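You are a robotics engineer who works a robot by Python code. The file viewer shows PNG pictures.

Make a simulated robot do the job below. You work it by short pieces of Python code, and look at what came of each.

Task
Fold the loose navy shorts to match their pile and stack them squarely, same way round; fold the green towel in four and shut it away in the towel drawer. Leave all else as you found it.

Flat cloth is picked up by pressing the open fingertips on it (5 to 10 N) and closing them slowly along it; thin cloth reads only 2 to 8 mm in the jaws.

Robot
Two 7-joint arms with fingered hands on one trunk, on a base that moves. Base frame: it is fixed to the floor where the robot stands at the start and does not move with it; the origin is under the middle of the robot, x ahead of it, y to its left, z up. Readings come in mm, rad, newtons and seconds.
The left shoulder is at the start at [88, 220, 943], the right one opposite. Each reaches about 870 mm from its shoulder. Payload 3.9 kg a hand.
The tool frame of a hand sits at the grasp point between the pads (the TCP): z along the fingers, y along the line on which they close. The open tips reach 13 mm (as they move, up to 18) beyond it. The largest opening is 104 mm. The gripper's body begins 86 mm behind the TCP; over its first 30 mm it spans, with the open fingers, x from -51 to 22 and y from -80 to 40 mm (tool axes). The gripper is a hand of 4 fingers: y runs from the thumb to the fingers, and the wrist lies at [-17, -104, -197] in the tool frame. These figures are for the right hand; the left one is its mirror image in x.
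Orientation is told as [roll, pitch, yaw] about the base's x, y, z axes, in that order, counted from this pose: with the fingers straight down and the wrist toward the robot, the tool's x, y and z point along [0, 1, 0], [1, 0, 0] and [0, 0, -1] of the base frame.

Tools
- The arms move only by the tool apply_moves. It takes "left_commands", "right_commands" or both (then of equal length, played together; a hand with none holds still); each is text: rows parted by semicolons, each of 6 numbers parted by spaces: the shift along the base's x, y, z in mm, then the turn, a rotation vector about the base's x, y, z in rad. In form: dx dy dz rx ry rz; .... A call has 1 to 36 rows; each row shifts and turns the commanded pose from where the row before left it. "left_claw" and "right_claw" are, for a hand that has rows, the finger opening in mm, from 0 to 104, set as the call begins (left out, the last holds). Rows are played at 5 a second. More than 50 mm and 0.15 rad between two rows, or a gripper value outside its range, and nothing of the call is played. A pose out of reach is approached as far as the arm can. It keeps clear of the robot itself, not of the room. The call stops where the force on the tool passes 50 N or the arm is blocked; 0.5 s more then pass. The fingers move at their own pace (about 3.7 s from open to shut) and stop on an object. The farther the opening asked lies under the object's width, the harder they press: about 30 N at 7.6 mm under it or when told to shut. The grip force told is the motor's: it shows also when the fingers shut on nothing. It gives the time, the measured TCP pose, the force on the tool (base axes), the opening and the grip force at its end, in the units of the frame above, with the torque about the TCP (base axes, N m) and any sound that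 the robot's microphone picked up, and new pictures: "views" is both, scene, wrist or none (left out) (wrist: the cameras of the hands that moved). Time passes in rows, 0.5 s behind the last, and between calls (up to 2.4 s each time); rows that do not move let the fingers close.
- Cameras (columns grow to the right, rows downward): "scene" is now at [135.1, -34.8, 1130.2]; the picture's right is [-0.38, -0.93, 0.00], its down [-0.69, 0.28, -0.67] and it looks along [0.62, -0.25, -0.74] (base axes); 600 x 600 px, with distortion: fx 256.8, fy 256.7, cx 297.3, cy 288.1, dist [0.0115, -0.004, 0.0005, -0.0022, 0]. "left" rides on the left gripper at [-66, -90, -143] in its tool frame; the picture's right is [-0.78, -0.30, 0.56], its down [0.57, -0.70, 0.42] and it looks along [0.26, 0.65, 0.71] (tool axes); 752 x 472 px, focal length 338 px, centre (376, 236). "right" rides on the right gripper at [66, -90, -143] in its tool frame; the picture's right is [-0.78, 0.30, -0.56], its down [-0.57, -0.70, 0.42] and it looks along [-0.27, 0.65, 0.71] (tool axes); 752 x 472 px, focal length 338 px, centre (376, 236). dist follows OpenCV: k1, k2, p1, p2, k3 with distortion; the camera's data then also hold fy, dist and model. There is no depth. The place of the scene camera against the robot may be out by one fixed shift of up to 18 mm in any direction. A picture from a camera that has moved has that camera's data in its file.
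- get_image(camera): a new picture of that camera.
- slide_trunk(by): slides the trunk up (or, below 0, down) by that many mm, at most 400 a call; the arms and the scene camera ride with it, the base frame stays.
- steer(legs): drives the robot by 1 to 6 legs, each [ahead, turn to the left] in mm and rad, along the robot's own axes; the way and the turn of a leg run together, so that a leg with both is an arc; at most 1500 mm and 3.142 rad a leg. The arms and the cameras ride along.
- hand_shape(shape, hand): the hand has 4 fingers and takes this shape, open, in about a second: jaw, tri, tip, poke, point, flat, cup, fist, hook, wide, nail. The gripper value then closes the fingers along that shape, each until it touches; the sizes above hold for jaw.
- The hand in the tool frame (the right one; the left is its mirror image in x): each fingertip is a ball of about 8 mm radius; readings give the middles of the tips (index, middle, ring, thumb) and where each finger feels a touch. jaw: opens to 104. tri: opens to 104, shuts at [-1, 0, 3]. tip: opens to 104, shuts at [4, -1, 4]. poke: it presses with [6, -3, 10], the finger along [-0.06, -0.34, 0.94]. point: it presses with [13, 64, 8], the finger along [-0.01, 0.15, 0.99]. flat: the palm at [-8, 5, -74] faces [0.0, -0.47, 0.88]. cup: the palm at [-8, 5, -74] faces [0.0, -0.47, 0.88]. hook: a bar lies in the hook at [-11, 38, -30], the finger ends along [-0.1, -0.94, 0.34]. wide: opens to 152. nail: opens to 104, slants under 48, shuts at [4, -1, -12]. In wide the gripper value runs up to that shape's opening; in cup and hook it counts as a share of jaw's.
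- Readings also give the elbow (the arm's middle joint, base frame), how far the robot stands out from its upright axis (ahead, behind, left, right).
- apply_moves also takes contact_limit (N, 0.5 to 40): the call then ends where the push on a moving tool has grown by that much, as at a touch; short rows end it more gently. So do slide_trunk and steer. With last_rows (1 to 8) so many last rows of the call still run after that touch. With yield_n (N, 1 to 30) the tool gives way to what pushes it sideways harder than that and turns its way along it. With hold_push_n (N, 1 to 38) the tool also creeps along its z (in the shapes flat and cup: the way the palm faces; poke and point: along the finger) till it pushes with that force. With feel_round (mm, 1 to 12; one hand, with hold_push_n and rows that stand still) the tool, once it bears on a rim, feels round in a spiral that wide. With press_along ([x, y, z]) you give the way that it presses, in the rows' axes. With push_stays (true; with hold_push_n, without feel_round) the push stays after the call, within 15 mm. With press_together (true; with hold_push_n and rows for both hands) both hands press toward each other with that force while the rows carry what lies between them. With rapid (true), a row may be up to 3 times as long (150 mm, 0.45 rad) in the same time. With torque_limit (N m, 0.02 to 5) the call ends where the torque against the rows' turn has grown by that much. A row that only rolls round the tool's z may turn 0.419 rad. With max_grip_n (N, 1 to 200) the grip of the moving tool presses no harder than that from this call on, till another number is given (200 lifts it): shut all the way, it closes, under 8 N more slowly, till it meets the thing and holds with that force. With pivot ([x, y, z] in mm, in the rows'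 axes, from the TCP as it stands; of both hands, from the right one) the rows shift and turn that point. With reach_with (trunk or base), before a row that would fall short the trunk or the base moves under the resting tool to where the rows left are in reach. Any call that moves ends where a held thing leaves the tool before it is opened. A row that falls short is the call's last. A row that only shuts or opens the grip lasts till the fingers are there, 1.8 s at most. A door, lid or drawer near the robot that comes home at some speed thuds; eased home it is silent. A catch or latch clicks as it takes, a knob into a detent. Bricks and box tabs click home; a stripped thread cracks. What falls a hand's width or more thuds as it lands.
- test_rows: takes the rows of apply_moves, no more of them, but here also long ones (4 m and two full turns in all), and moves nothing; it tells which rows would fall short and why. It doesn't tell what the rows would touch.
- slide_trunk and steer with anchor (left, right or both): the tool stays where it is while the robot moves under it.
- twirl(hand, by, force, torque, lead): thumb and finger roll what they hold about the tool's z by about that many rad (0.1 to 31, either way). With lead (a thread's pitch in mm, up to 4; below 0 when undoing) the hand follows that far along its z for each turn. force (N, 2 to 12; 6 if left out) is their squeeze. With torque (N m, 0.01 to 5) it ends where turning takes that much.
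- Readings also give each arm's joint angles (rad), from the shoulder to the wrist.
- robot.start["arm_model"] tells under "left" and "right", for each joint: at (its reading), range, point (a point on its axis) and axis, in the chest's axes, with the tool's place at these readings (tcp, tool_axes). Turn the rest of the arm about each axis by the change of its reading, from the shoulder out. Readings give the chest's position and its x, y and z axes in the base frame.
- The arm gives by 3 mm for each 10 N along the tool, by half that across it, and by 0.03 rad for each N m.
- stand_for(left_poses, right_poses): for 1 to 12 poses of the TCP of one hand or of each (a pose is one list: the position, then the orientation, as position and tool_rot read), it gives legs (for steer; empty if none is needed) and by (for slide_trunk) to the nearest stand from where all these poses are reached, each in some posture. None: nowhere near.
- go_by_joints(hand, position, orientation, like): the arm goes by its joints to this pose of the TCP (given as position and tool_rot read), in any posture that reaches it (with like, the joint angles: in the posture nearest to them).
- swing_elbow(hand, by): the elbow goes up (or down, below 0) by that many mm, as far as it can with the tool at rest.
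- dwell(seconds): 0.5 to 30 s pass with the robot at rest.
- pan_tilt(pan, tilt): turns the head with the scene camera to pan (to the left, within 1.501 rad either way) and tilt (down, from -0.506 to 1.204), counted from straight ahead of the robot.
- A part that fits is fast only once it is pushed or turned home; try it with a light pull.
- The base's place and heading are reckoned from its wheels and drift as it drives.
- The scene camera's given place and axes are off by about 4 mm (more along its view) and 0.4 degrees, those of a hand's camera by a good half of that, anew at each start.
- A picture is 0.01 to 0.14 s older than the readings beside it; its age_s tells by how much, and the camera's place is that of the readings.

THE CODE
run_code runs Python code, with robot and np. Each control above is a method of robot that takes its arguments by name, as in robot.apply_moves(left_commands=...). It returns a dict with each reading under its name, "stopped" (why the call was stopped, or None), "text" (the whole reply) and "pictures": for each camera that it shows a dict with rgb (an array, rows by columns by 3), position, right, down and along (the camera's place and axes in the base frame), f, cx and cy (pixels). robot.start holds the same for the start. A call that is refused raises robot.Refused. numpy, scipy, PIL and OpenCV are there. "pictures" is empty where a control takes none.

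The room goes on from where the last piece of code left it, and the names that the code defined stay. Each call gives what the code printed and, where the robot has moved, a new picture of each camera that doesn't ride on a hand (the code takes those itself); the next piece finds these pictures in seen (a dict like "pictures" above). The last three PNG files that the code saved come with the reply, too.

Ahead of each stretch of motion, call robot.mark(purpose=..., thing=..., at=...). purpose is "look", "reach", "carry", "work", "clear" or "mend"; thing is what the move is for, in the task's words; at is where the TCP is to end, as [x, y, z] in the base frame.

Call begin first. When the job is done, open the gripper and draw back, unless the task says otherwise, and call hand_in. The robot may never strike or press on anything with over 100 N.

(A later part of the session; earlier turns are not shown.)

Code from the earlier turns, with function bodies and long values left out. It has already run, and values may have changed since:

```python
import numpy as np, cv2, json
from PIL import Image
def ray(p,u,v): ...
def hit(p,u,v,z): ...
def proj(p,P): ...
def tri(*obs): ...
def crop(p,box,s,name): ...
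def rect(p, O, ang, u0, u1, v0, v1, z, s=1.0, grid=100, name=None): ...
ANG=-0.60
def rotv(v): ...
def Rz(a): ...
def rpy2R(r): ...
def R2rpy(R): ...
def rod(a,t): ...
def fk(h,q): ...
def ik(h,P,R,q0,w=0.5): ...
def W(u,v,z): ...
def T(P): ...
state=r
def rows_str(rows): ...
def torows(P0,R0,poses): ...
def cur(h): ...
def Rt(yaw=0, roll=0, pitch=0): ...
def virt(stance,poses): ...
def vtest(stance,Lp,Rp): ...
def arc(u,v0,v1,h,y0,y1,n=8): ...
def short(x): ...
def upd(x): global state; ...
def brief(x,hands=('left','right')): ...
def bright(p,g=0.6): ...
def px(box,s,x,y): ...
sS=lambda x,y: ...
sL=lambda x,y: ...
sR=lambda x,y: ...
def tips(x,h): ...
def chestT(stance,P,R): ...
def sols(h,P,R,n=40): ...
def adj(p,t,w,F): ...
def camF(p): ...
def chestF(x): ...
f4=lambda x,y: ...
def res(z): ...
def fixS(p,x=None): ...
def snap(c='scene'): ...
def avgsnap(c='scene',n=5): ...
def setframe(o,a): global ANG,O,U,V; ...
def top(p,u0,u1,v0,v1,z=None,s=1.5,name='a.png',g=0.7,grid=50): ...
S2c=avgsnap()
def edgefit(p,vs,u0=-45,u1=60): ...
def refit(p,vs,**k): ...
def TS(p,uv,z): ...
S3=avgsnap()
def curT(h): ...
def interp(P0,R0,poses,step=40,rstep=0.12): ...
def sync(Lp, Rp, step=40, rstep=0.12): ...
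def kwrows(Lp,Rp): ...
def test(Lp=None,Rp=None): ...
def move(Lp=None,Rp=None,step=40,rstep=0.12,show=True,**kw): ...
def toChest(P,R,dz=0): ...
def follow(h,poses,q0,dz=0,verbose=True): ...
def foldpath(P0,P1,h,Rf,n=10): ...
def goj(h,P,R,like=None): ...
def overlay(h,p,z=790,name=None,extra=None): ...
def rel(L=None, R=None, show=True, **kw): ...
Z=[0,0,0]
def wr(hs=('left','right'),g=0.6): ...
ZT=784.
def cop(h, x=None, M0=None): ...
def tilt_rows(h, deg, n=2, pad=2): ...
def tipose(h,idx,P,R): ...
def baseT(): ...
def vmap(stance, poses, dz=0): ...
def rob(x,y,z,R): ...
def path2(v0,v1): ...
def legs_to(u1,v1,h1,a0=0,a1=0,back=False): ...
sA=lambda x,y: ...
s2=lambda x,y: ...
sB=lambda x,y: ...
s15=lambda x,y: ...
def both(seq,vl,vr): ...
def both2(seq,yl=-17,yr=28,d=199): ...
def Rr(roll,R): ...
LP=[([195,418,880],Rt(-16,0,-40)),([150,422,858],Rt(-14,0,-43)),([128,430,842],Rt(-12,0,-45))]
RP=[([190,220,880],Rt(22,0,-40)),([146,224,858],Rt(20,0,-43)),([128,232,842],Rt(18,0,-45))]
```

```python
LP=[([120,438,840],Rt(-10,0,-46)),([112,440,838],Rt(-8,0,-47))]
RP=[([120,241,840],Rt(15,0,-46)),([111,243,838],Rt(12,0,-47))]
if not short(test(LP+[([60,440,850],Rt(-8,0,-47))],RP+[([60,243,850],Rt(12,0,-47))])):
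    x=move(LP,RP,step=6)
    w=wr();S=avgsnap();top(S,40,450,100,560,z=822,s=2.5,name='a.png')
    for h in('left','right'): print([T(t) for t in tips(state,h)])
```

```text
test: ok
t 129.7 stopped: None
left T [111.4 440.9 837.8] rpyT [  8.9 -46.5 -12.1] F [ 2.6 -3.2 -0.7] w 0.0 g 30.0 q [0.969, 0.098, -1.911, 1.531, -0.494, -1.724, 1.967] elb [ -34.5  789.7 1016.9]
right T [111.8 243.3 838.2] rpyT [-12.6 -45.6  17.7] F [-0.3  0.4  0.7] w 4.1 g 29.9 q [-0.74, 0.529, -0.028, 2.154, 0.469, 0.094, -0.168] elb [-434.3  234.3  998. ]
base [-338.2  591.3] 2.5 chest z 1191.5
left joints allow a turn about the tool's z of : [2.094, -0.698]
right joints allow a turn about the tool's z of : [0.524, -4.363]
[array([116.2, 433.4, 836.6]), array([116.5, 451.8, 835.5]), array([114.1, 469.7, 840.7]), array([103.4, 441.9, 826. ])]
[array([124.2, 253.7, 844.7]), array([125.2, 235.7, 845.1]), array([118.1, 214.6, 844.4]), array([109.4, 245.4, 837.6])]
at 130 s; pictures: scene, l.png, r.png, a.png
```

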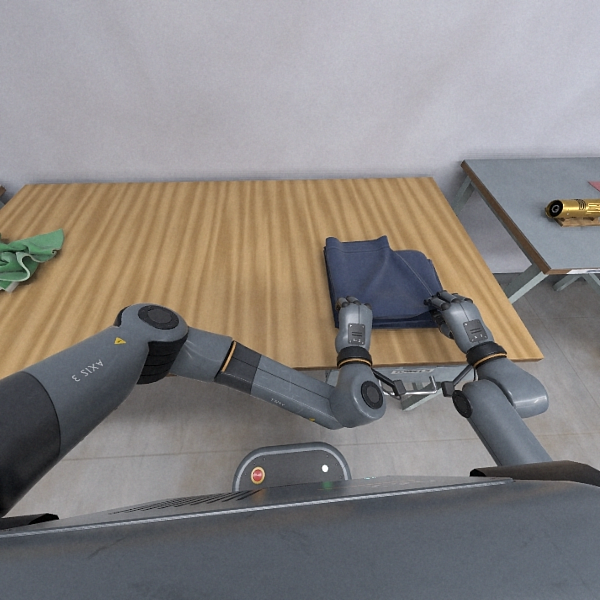

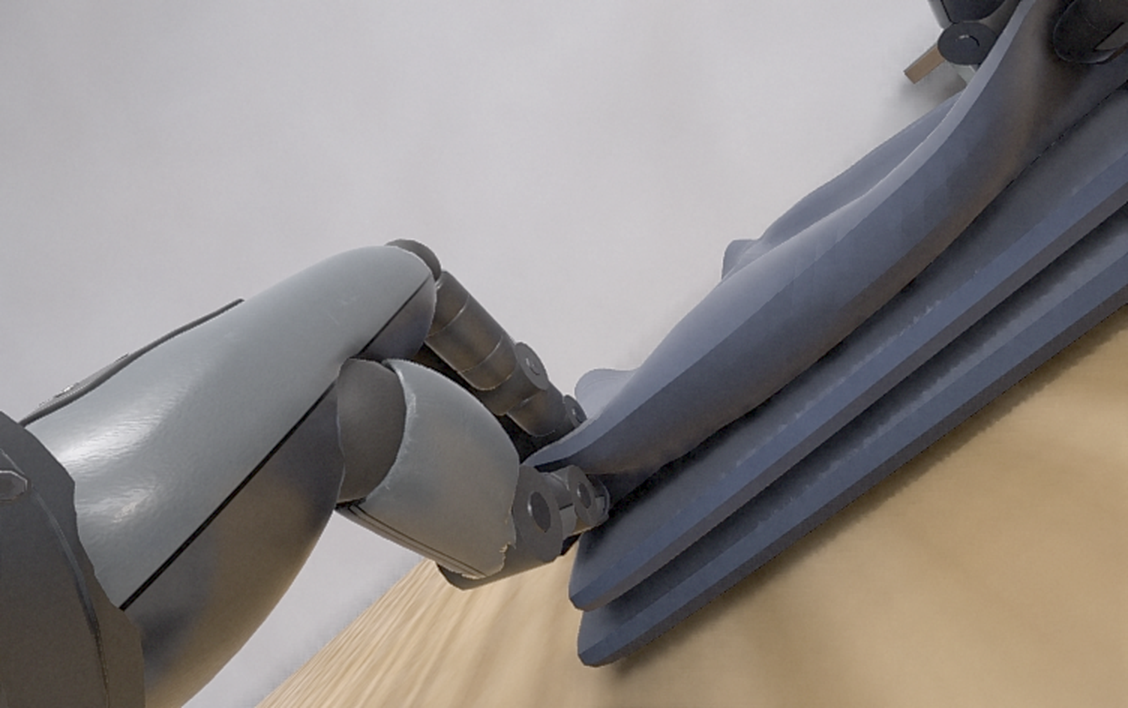

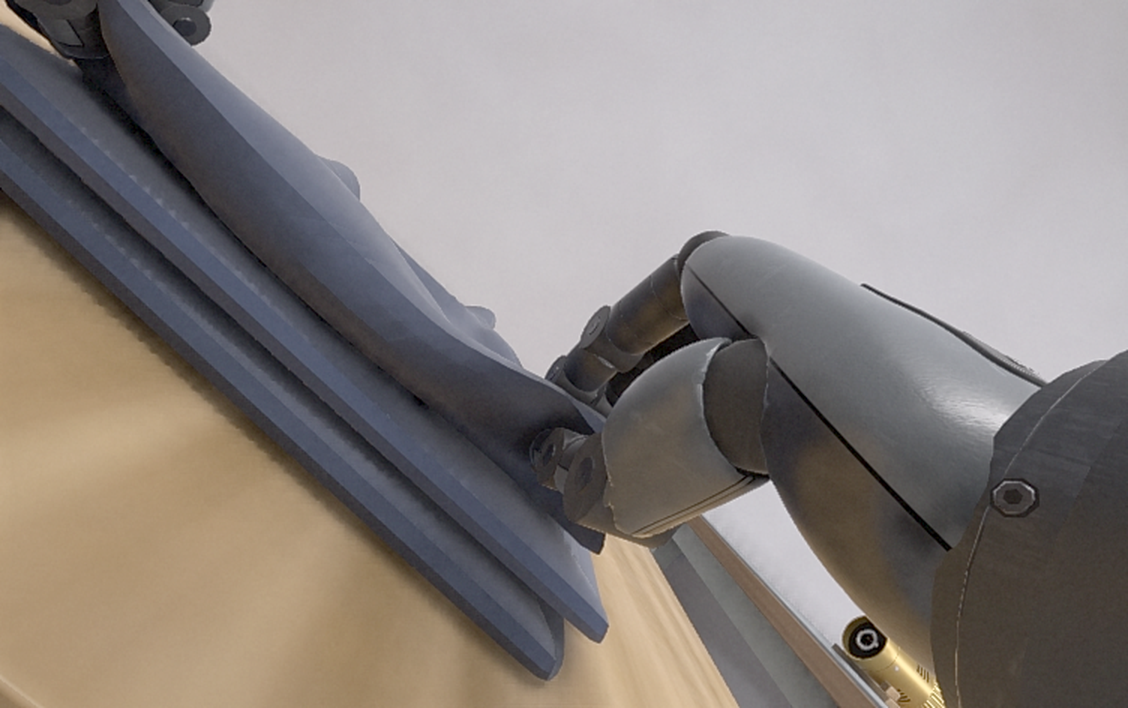

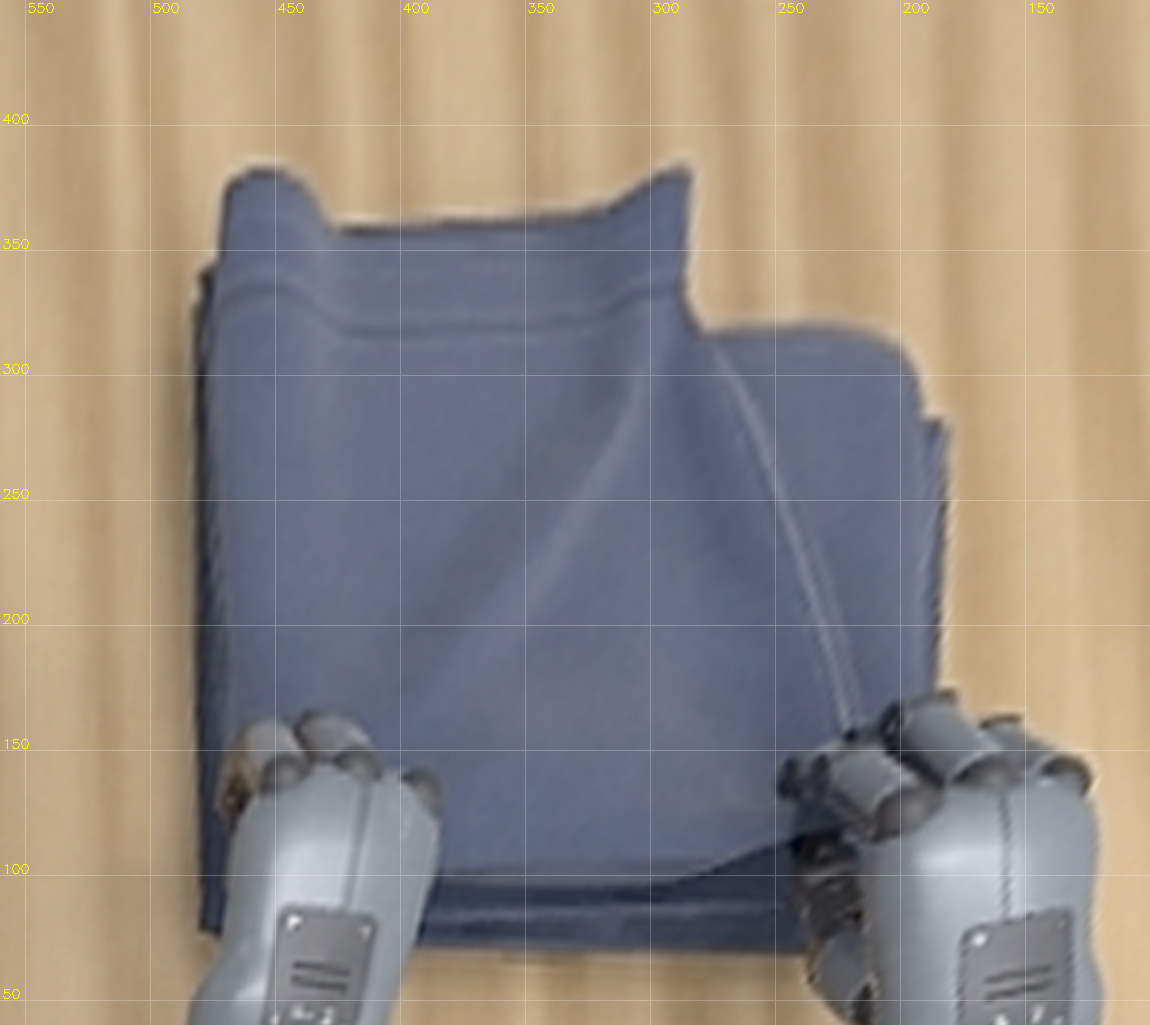

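```python
robot.mark(purpose="clear",thing="navy shorts",at=W(50,440,850).tolist())
x=rel([[0,0,1.5]]*4+[Z]*2+[[-8,0,0],[-14,0,0],[-18,0,2],[-20,0,5]],[[0,0,0.5]]*4+[Z]*2+[[-8,0,0],[-14,0,0],[-18,0,2],[-20,0,5]],left_claw=36,right_claw=36)
w=wr();S=avgsnap();top(S,40,450,100,560,z=822,s=2.5,name='a.png');
```

```text
t 132.3 stopped: None
left T [ 51.7 440.5 850. ] rpyT [  8.9 -46.4 -12.1] F [ 0.7 -2.  -1.4] w 35.6 g 0.0 q [0.803, 0.087, -1.874, 1.616, -0.672, -1.808, 1.822] elb [-67.1 795.8 982. ]
right T [ 51.5 243.1 846.6] rpyT [-12.6 -45.6  17.7] F [-0.6  0.3  0.4] w 36.1 g 0.0 q [-0.958, 0.562, -0.019, 2.253, 0.452, 0.216, -0.155] elb [-480.5  236.8 1045.1]
base [-338.2  591.3] 2.5 chest z 1191.9
left joints allow a turn about the tool's z of : [2.269, -0.524]
right joints allow a turn about the tool's z of : [0.524, -3.84]
at 132 s; pictures: scene, l.png, r.png, a.png
```

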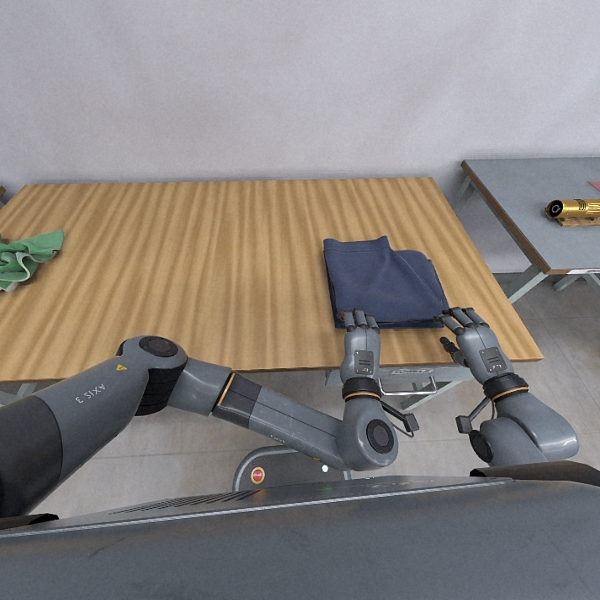

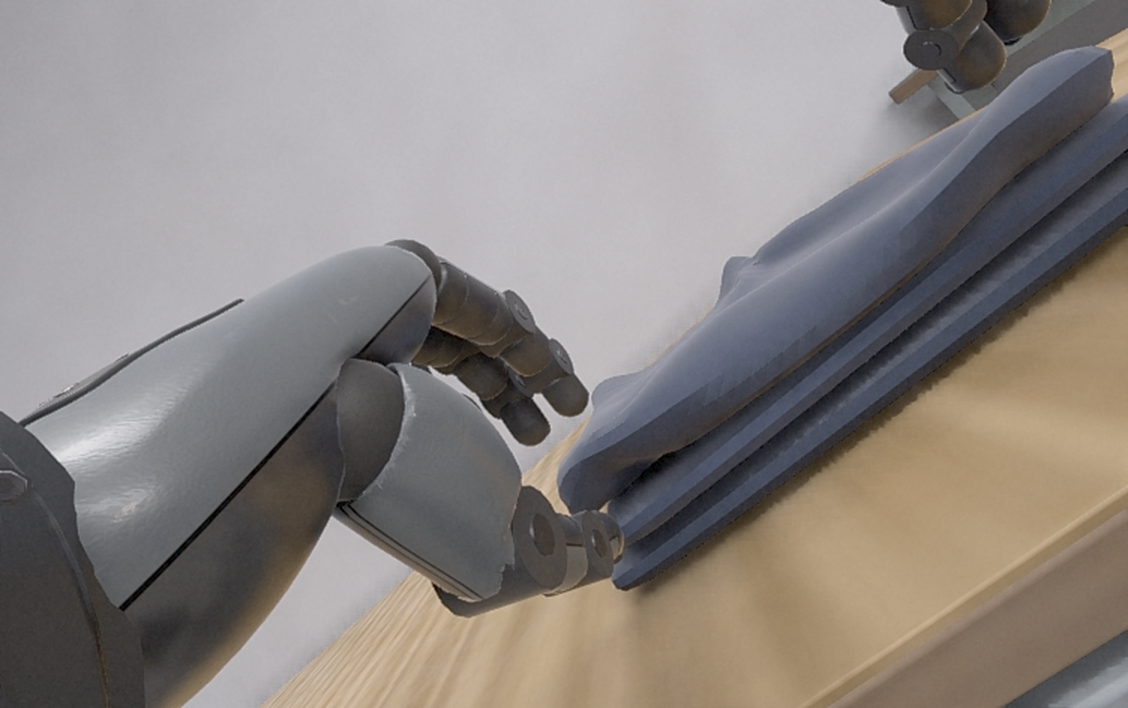

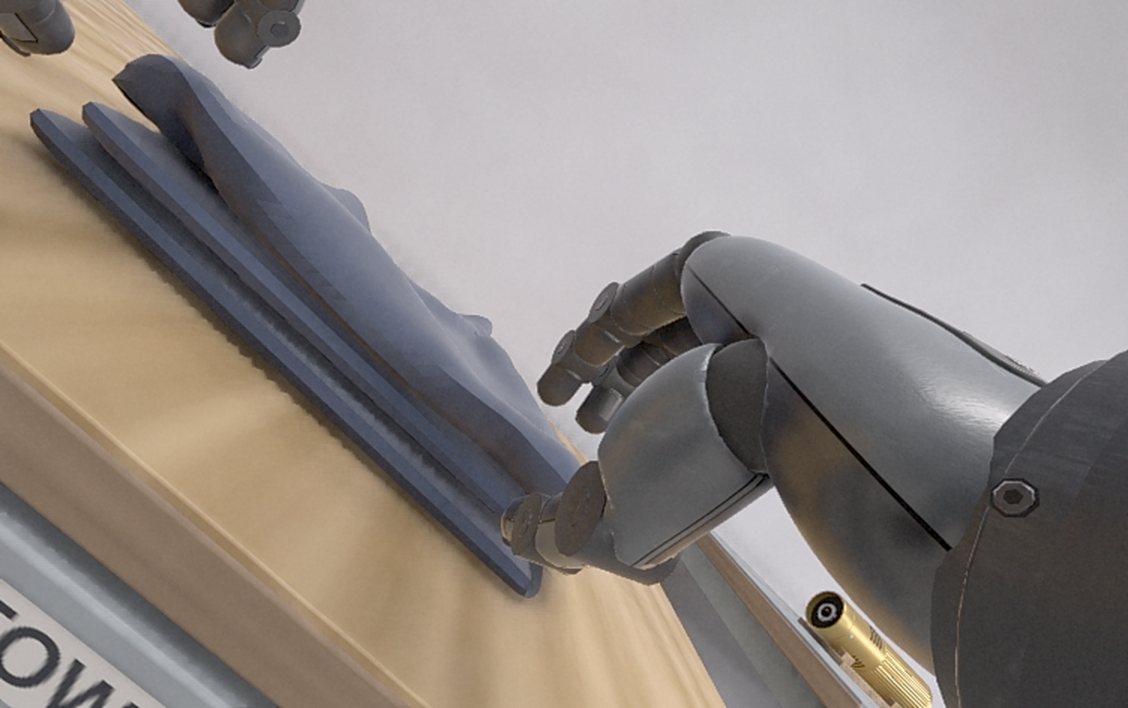

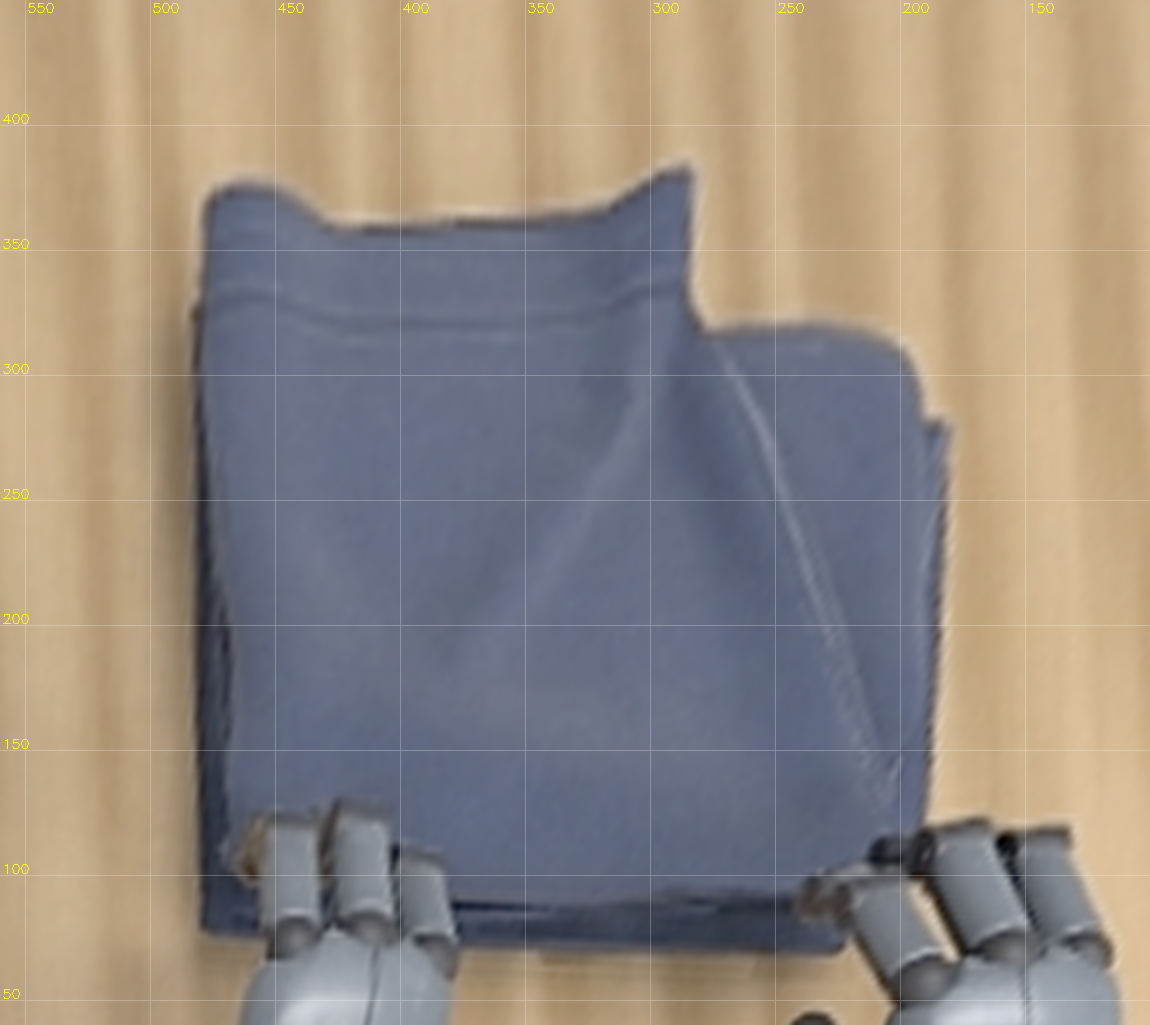

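```python
robot.mark(purpose="clear",thing="navy shorts",at=W(*rob(520,300,1020,Rt())[0]).tolist())
LP=[([60,470,930],Rt(-8,0,-30)),rob(520,300,1020,Rt(0))];RP=[([70,240,930],Rt(12,0,-30)),rob(540,-400,1020,Rt(15))]
if not short(test(LP,RP)):
    x=move(LP,RP,step=45)
    p=avgsnap('right',3);Image.fromarray(bright(p,0.55)['rgb']).resize((1504,944),Image.LANCZOS).save('r.png')
a=crop(S3,(10,215,140,330),6,'a.png');b=crop(S2c,(40,235,170,350),6,'a.png')
Image.fromarray(np.hstack([np.array(a),np.array(b)])).save('a.png')
S6=avgsnap();top(S6,40,450,100,560,z=822,s=2.5,name='b.png');
```

```text
test: ok
t 136.0 stopped: None
left T [ 168.5  914.7 1021. ] rpyT [0.1 0.  2.7] F [0.  0.  0.1] w 35.6 g 0.0 q [0.234, 0.696, 0.031, 2.286, 0.614, -1.752, 0.476] elb [-187.8 1001.   984. ]
right T [ 218.   215.1 1020.9] rpyT [-0.3  0.  17.7] F [0.  0.1 0. ] w 36.0 g 0.0 q [-0.682, 1.95, 0.55, 1.998, 1.695, -0.658, 0.236] elb [-215.9  102.  1294.1]
base [-338.3  591.3] 2.5 chest z 1191.6
left joints allow a turn about the tool's z of : [3.84, -1.92]
right joints allow a turn about the tool's z of : [2.094, -1.047]
at 136 s; pictures: scene, r.png, a.png, b.png
```

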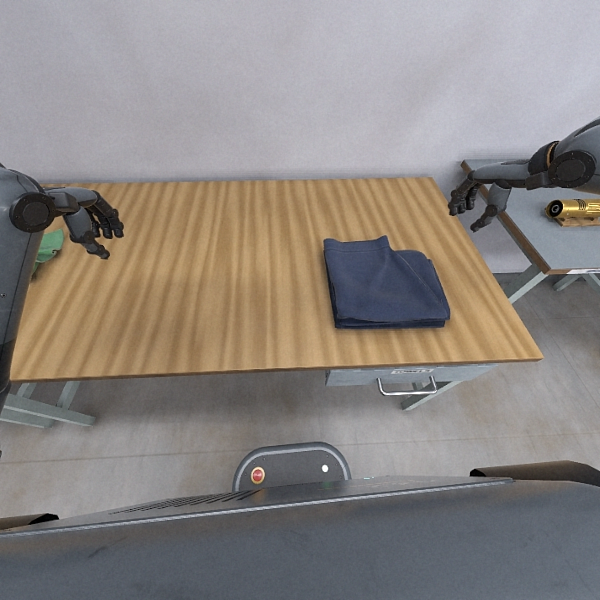

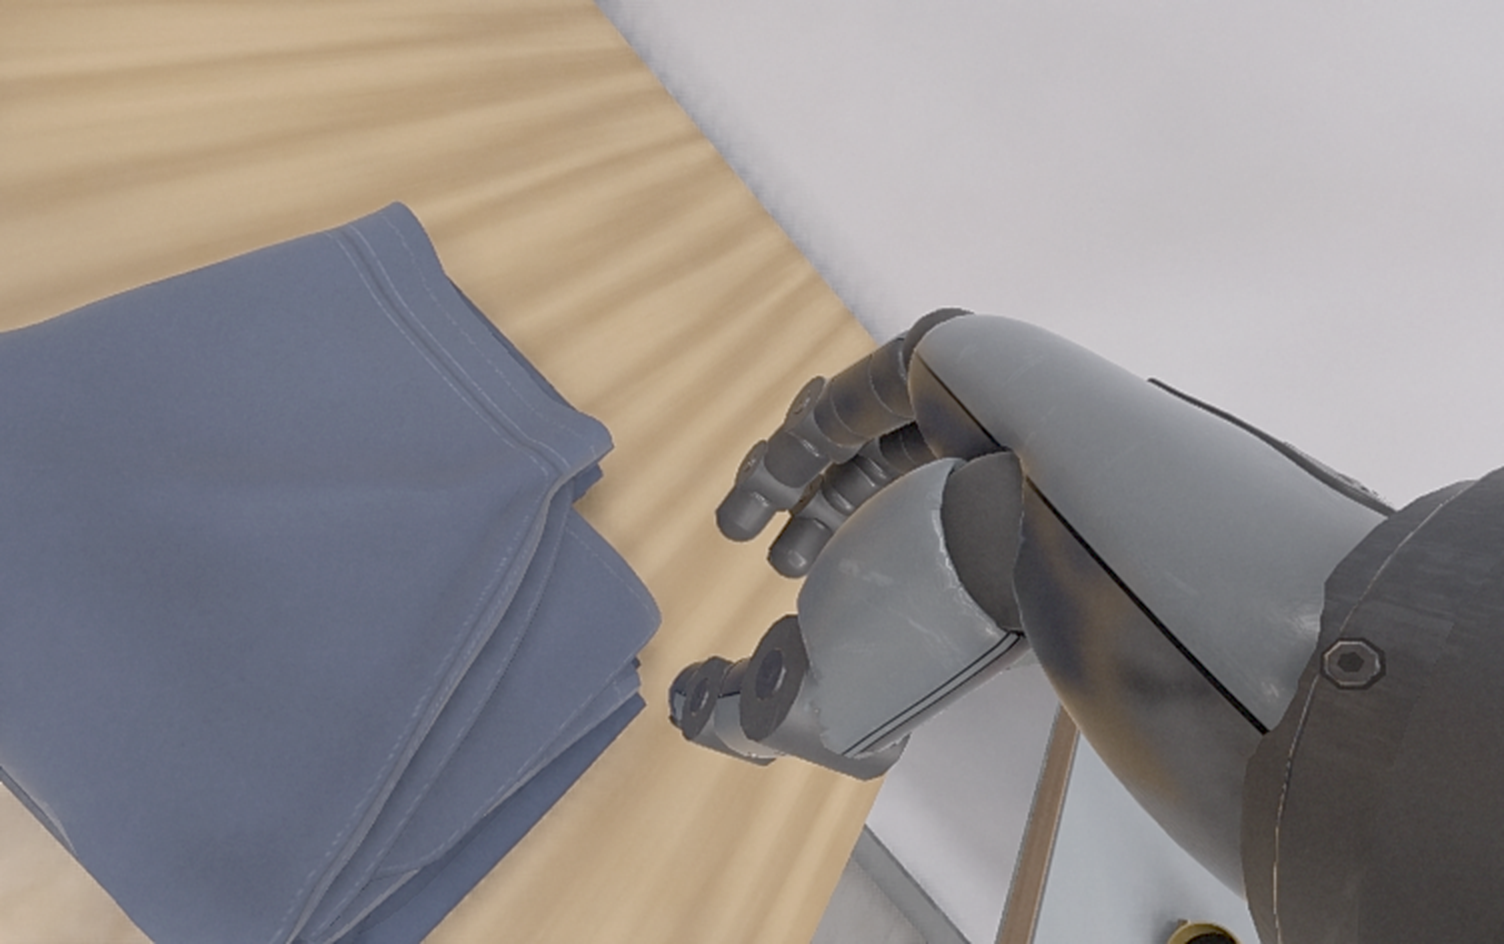

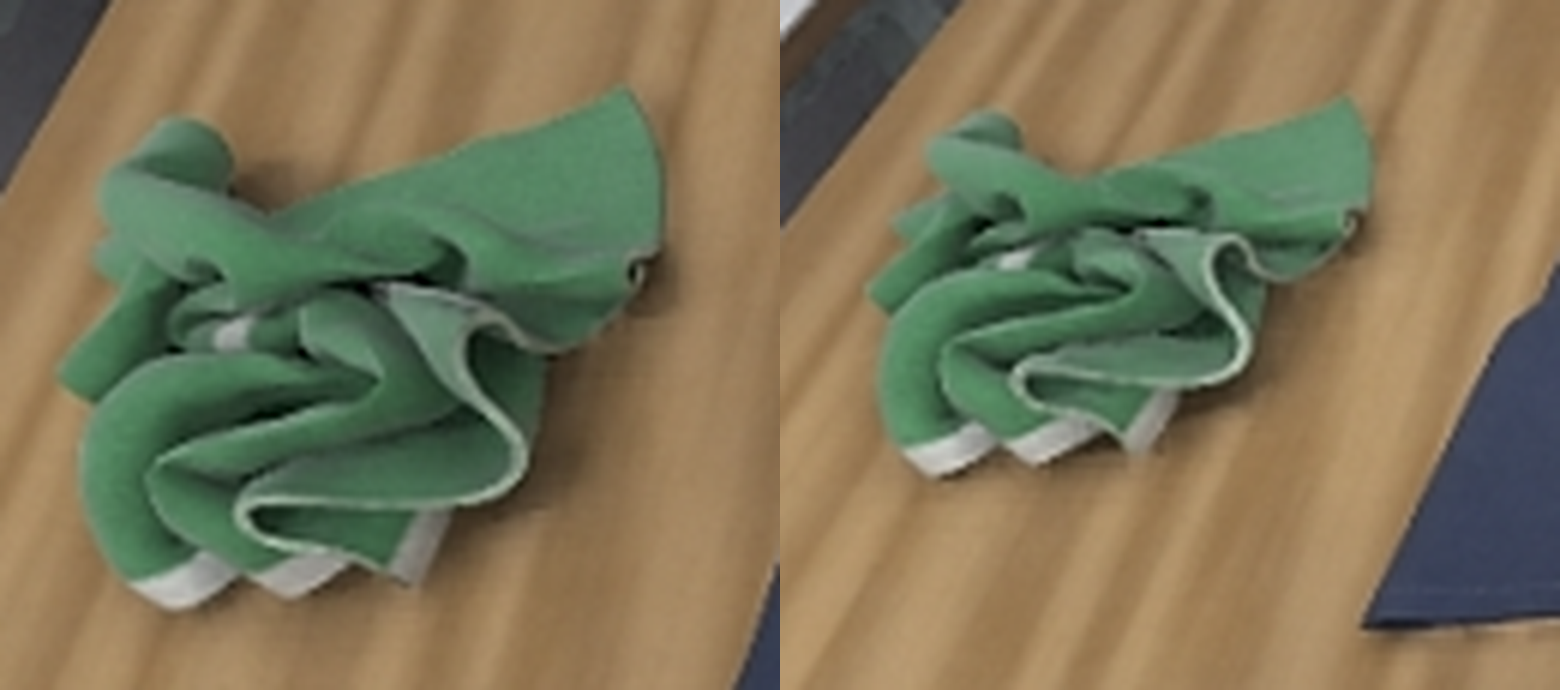

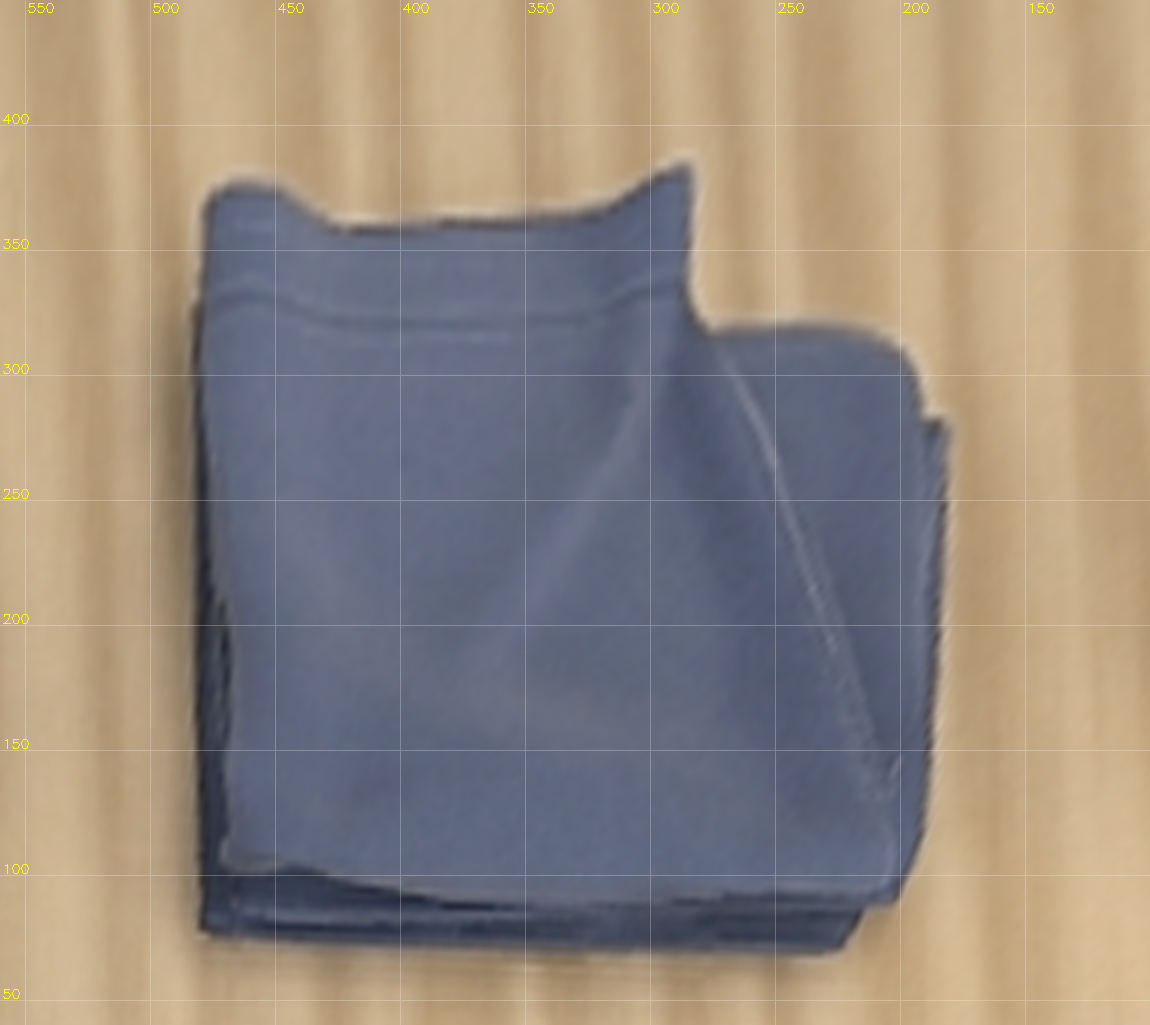

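```python
robot.mark(purpose="reach",thing="green towel",at=W(270,1430,1020).tolist())
upd(robot.pan_tilt(pan=0.12,tilt=0.95))
x=upd(robot.steer(legs=legs_to(-260,1150,0,60,60)));brief(x)
S7=avgsnap();k=refit(S7,np.arange(700,1400,60),u0=-45,u1=45)
L7=avgsnap('left',4);Image.fromarray(bright(L7,0.7)['rgb']).resize((1504,944),Image.LANCZOS).save('l.png')
top(S7,-40,780,450,1650,z=ZT,s=1.1,name='a.png',grid=100);
```

```text
legs [(60, np.float64(87.3)), (481, np.float64(0.0)), (60, np.float64(-89.7))]
t 147.7 stopped: None
left T [ 275.5 1418.1 1021. ] rpyT [ 0.  -0.1 -2.6] F [-0.  -0.3  0.1] w 35.6 g 0.1 q [0.232, 0.695, 0.031, 2.286, 0.614, -1.751, 0.476] elb [ -71.2 1537.2  983.9]
right T [ 259.9  717.3 1020.3] rpyT [-0.4  0.  11.9] F [ 0.1  0.1 -0.4] w 36.0 g 0.1 q [-0.681, 1.951, 0.545, 2.002, 1.681, -0.656, 0.257] elb [-181.4  644.5 1293.9]
base [-255.  1139.8] -2.9 chest z 1191.5
edge [-27.  -26.  -25.5 -24.5 -24.  -23.  -22.5 -21.5 -20.5 -20.  -19.  -17.5] 12 deg 0.78 u0 -36.6
at 148 s; pictures: scene, l.png, a.png
```

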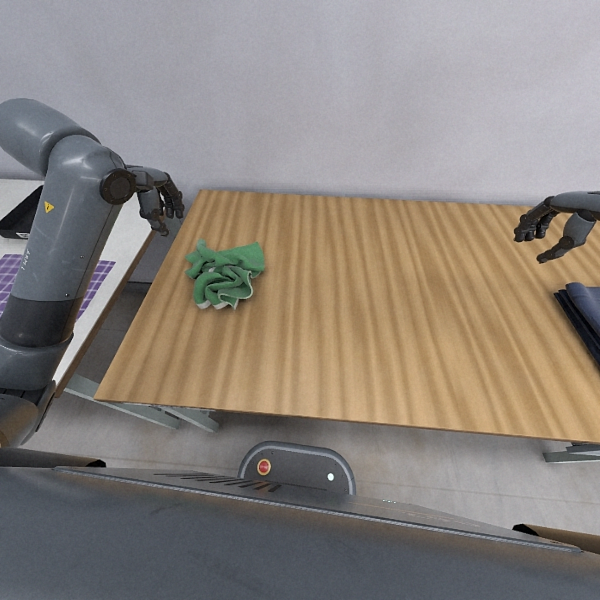

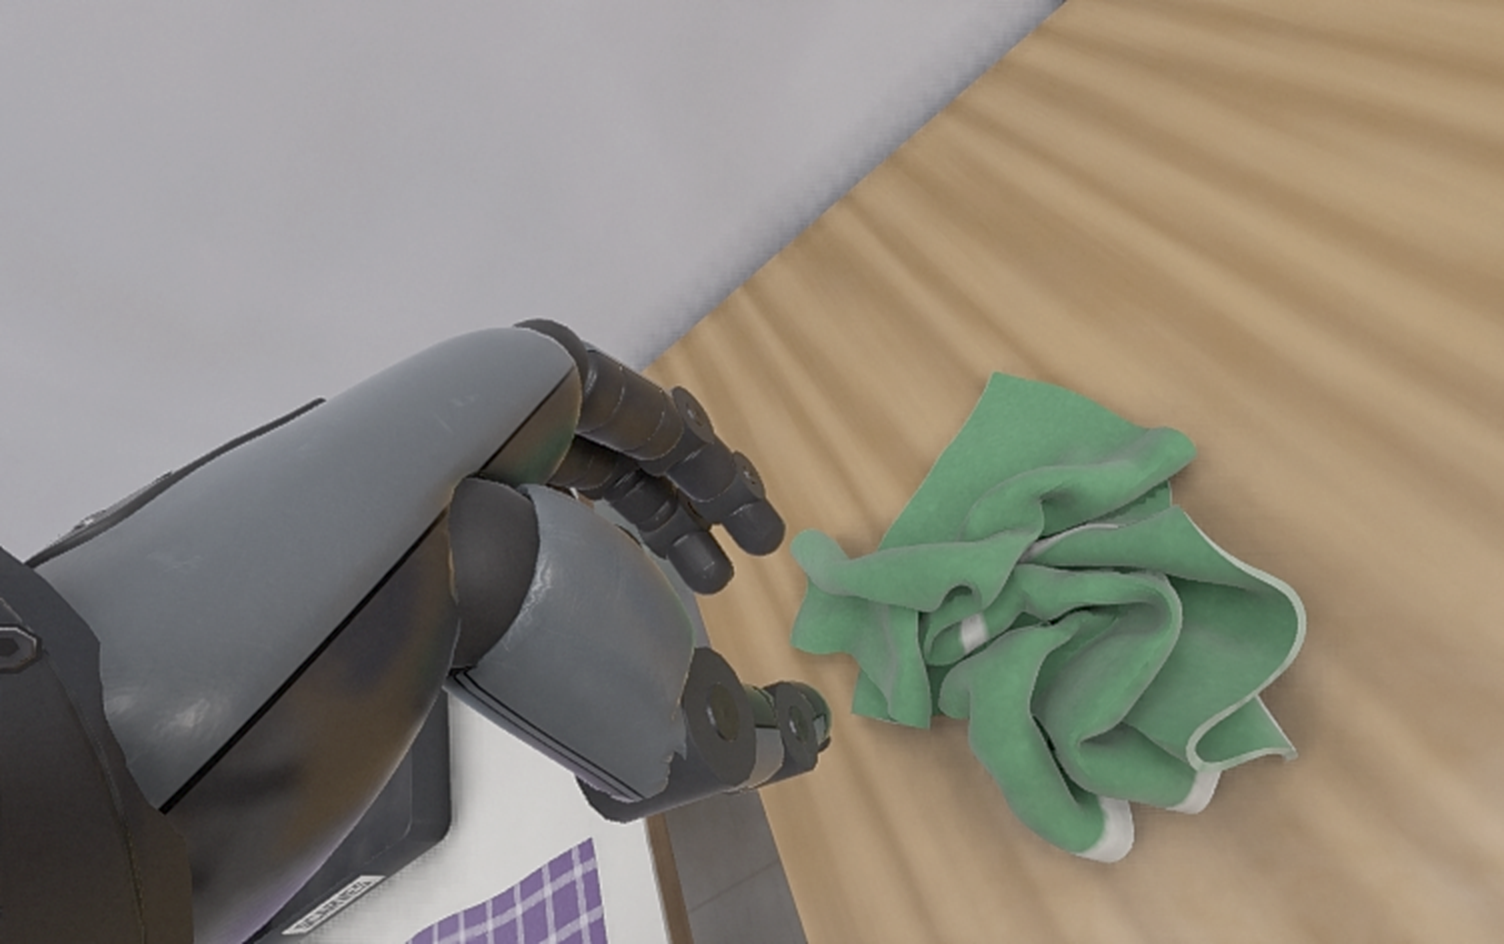

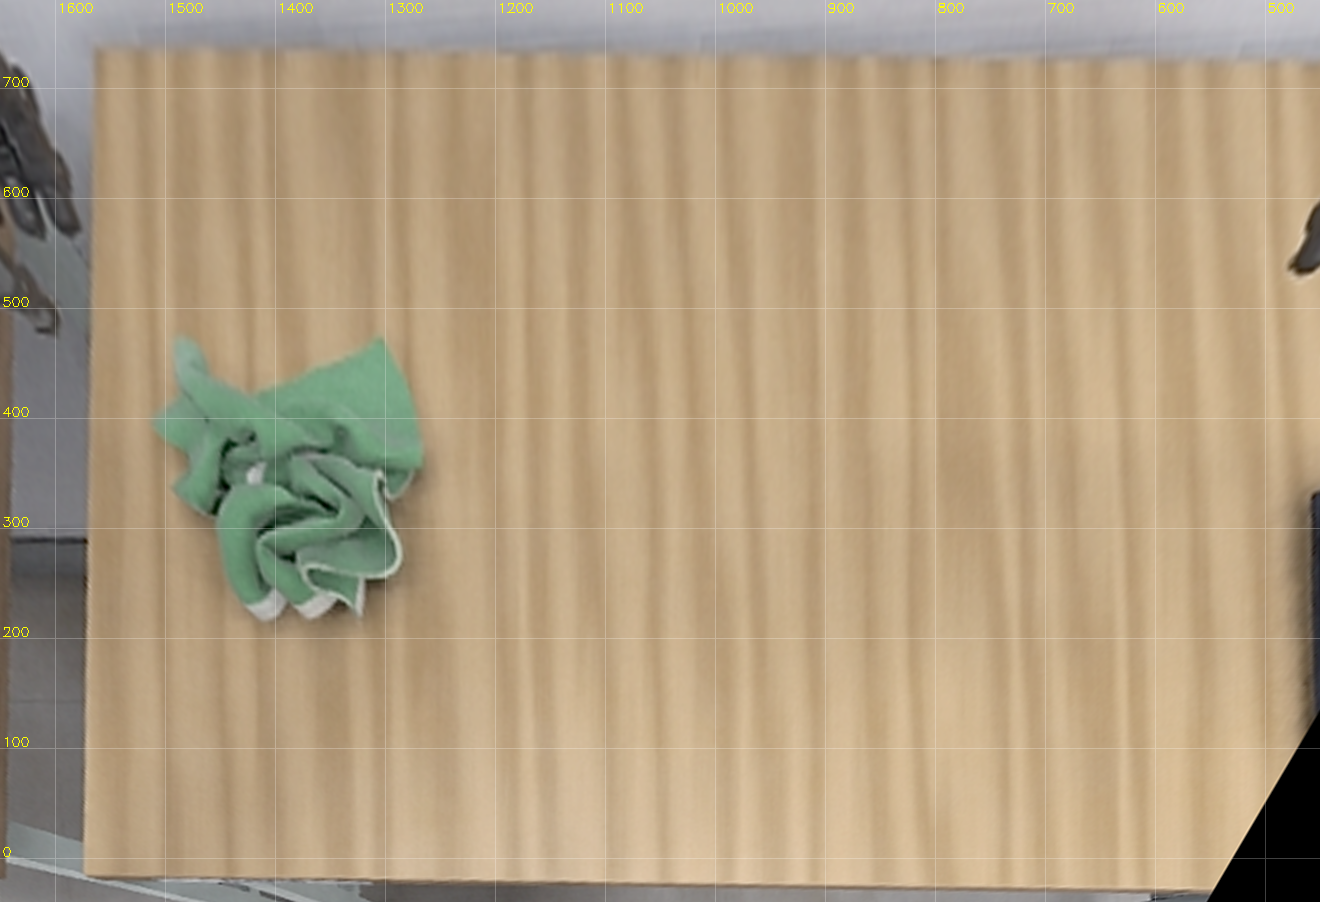

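```python
setframe(W(k[1],0,0),ANG-np.arctan(k[0]));print(baseT())
L7=avgsnap('left',8);S7=avgsnap('scene',10)
crop(L7,(385,175,665,445),4.5,'l.png');crop(S7,(175,225,280,320),11,'a.png');
R7=avgsnap('right',4);Image.fromarray(R7['rgb']).save('r.png')
```

```text
(np.float64(-233.9225122990818), np.float64(1136.7096890134017), np.float64(-2.1254707028967412))
at 148 s; pictures: l.png, a.png, r.png
```

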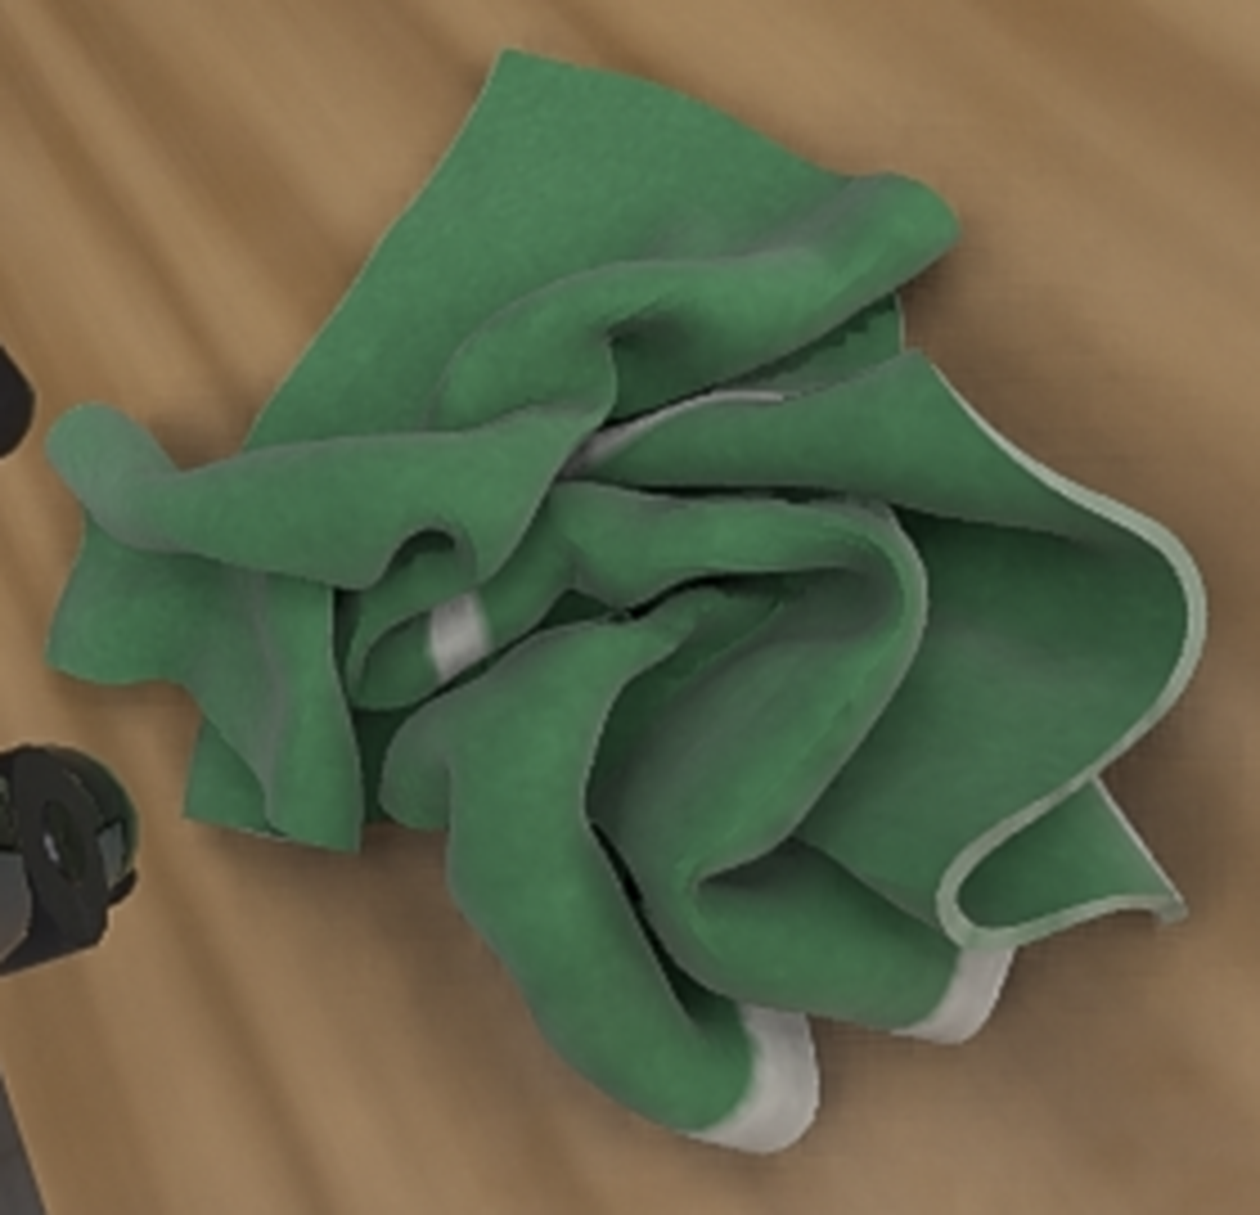

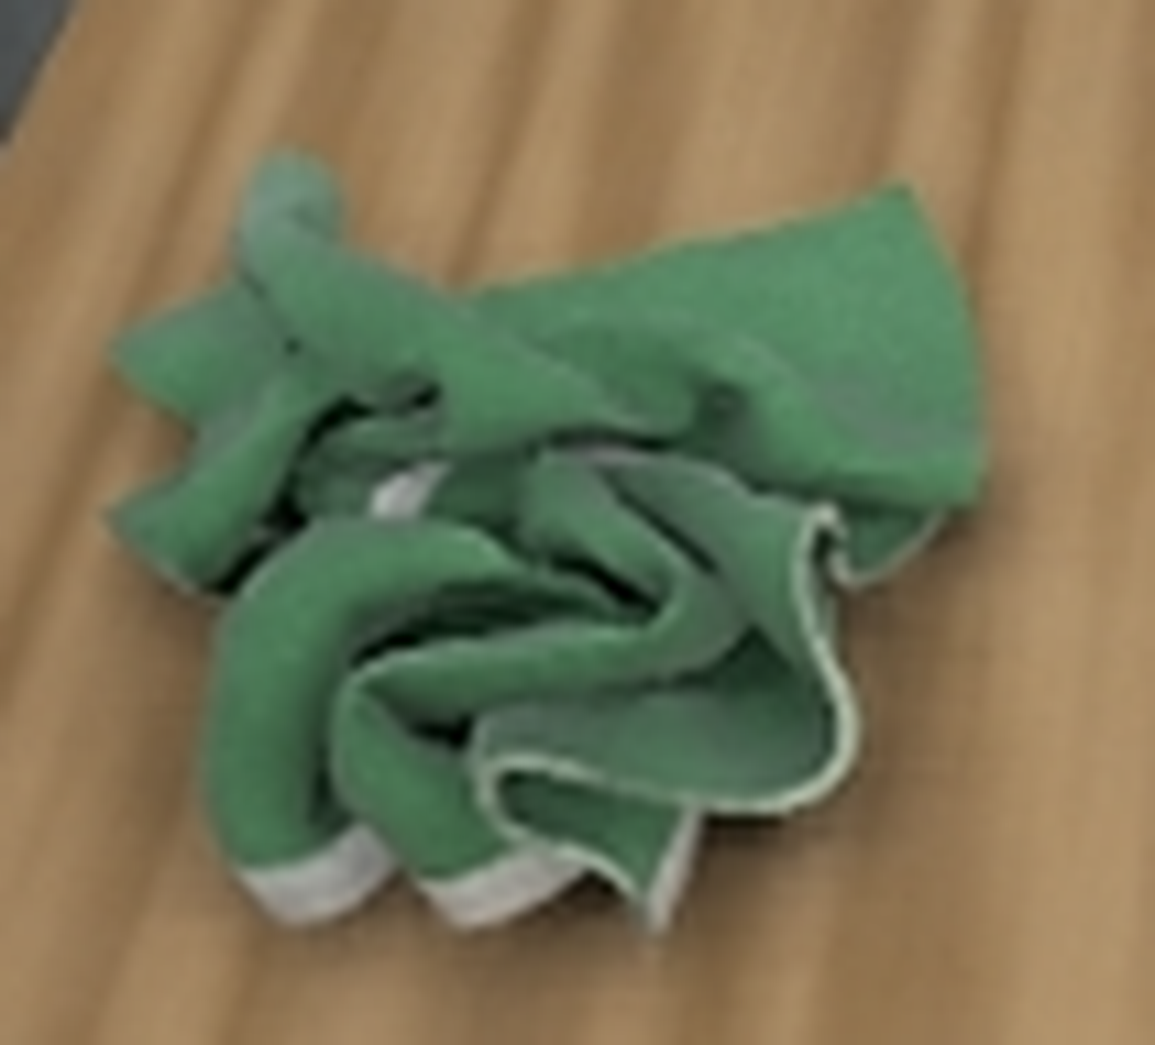

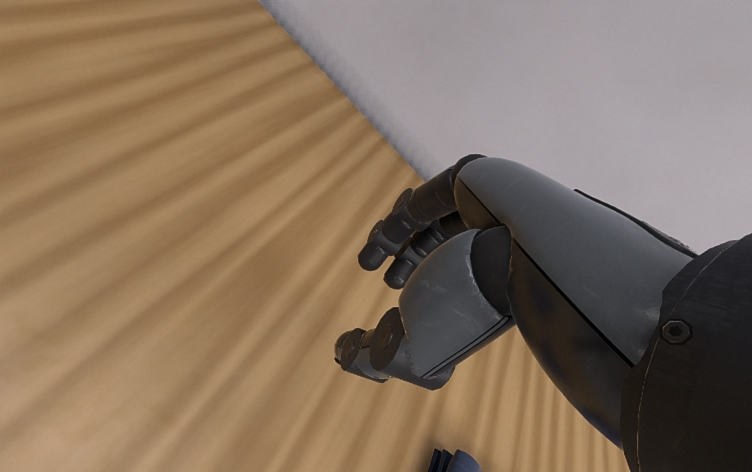

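```python
sa=lambda x,y:px((175,225),11,x,y);sl=lambda x,y:px((385,175),4.5,x,y)
P={}
for nm,a,b in(('A',sa(903,184),sl(507,50)),('ridge',sa(975,495),sl(955,225)),('low',sa(850,582),sl(903,335)),('hump',sa(820,515),sl(925,355)),('bulge',sa(845,745),sl(1197,615)),('bend',sa(487,780),sl(948,900)),('nearB',sa(600,858),sl(1125,905)),('B',sa(655,928),sl(1183,912)),('band1',sa(470,925),sl(965,1040)),('band2',sa(305,922),sl(790,1145)),('c3',sa(108,518),sl(187,815)),('c4',sa(108,352),sl(50,665)),('peak',sa(290,150),sl(90,410)),('mid',sa(355,680),sl(695,885))):
    X,e=tri((S7,*a),(L7,*b));P[nm]=T(X);print(nm,T(X),np.array(e))
print('band edge under B',[(z,TS(S7,sa(697,808),z),TS(L7,sl(1097,778),z)) for z in(790,800,815,830)])
```

```text
A [ 476.7 1306.6  799.4] [0. 0.]
ridge [ 356.8 1266.   810.5] [0. 0.]
low [ 340.2 1292.3  801.2] [6.6 6.6]
hump [ 325.2 1295.4  838.4] [0.4 0.4]
bulge [ 271.3 1286.6  814.2] [4.5 4.5]
bend [ 244.6 1356.2  836. ] [0.1 0.1]
nearB [ 234.7 1332.5  820.6] [1. 1.]
B [ 232.2 1324.   795.4] [0.8 0.8]
band1 [ 230.4 1368.2  793.5] [1.2 1.2]
band2 [ 228.1 1406.6  793.8] [1. 1.]
c3 [ 345.  1492.6  792.4] [0.2 0.2]
c4 [ 403.  1512.3  791.2] [0.6 0.6]
peak [ 422.4 1449.   852.9] [0.8 0.8]
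mid [ 264.1 1389.8  843.7] [0. 0.]
band edge under B [(790, array([ 270. , 1322.6,  790. ]), array([ 256.9, 1319.5,  790. ])), (800, array([ 263.7, 1319.4,  800. ]), array([ 255.4, 1320.6,  800. ])), (815, array([ 254.2, 1314.5,  815. ]), array([ 253.1, 1322.1,  815. ])), (830, array([ 244.7, 1309.7,  830. ]), array([ 250.9, 1323.7,  830. ]))]
at 148 s; pictures: none, as the robot has not moved
```

```python
RB=Rz(np.radians(-10))@Rt(90,0,-48);RA=Rt(-22)
dA=np.array([np.cos(np.radians(-22)),np.sin(np.radians(-22)),0])
PA=np.array([477,1306.6,0])-dA*17
print(PA)
LP=[([400,1350,930],Rt(-12)),(PA+[0,0,838],RA)];RP=[([200,1200,930],Rz(np.radians(-20))@Rt(90,0,-25)),([196,1338,822],RB)]
x=test(LP+[(PA+[0,0,798],RA)],RP+[([250,1330,811],RB)])
q=follow('right',RP+[([250,1330,811],RB)],[1.3,0.2,-1.3,1.5,1.2,-0.8,0.3])
top(L7,200,520,1230,1540,z=797,s=3,name='a.png',g=1);
```

```text
[ 461.2 1313.     0. ]
test: {'right': 'row 1, 2, 3 (row 1: joint 1, 2 at its end (1 is at the shoulder); short by 141.0 mm and 0.297 rad; another posture of the arm reaches the last pose; with reach_with the robot looks for a place from which the rows are in reach)'}
[ 200 1200  930] [ 1.07  0.74 -1.42  2.29  0.42 -1.15  0.53] e0.0 [  81.4  775.9 1109.8]
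[ 196 1338  822] [ 1.05  0.18 -1.77  1.69 -0.14 -1.11  0.62] e0.0 [  87.3  923.2 1043.8]
[ 250 1330  811] [ 1.08  0.21 -1.74  1.57 -0.12 -0.96  0.62] e0.0 [  92.4  917.4 1051.8]
at 148 s; pictures: scene, a.png
```

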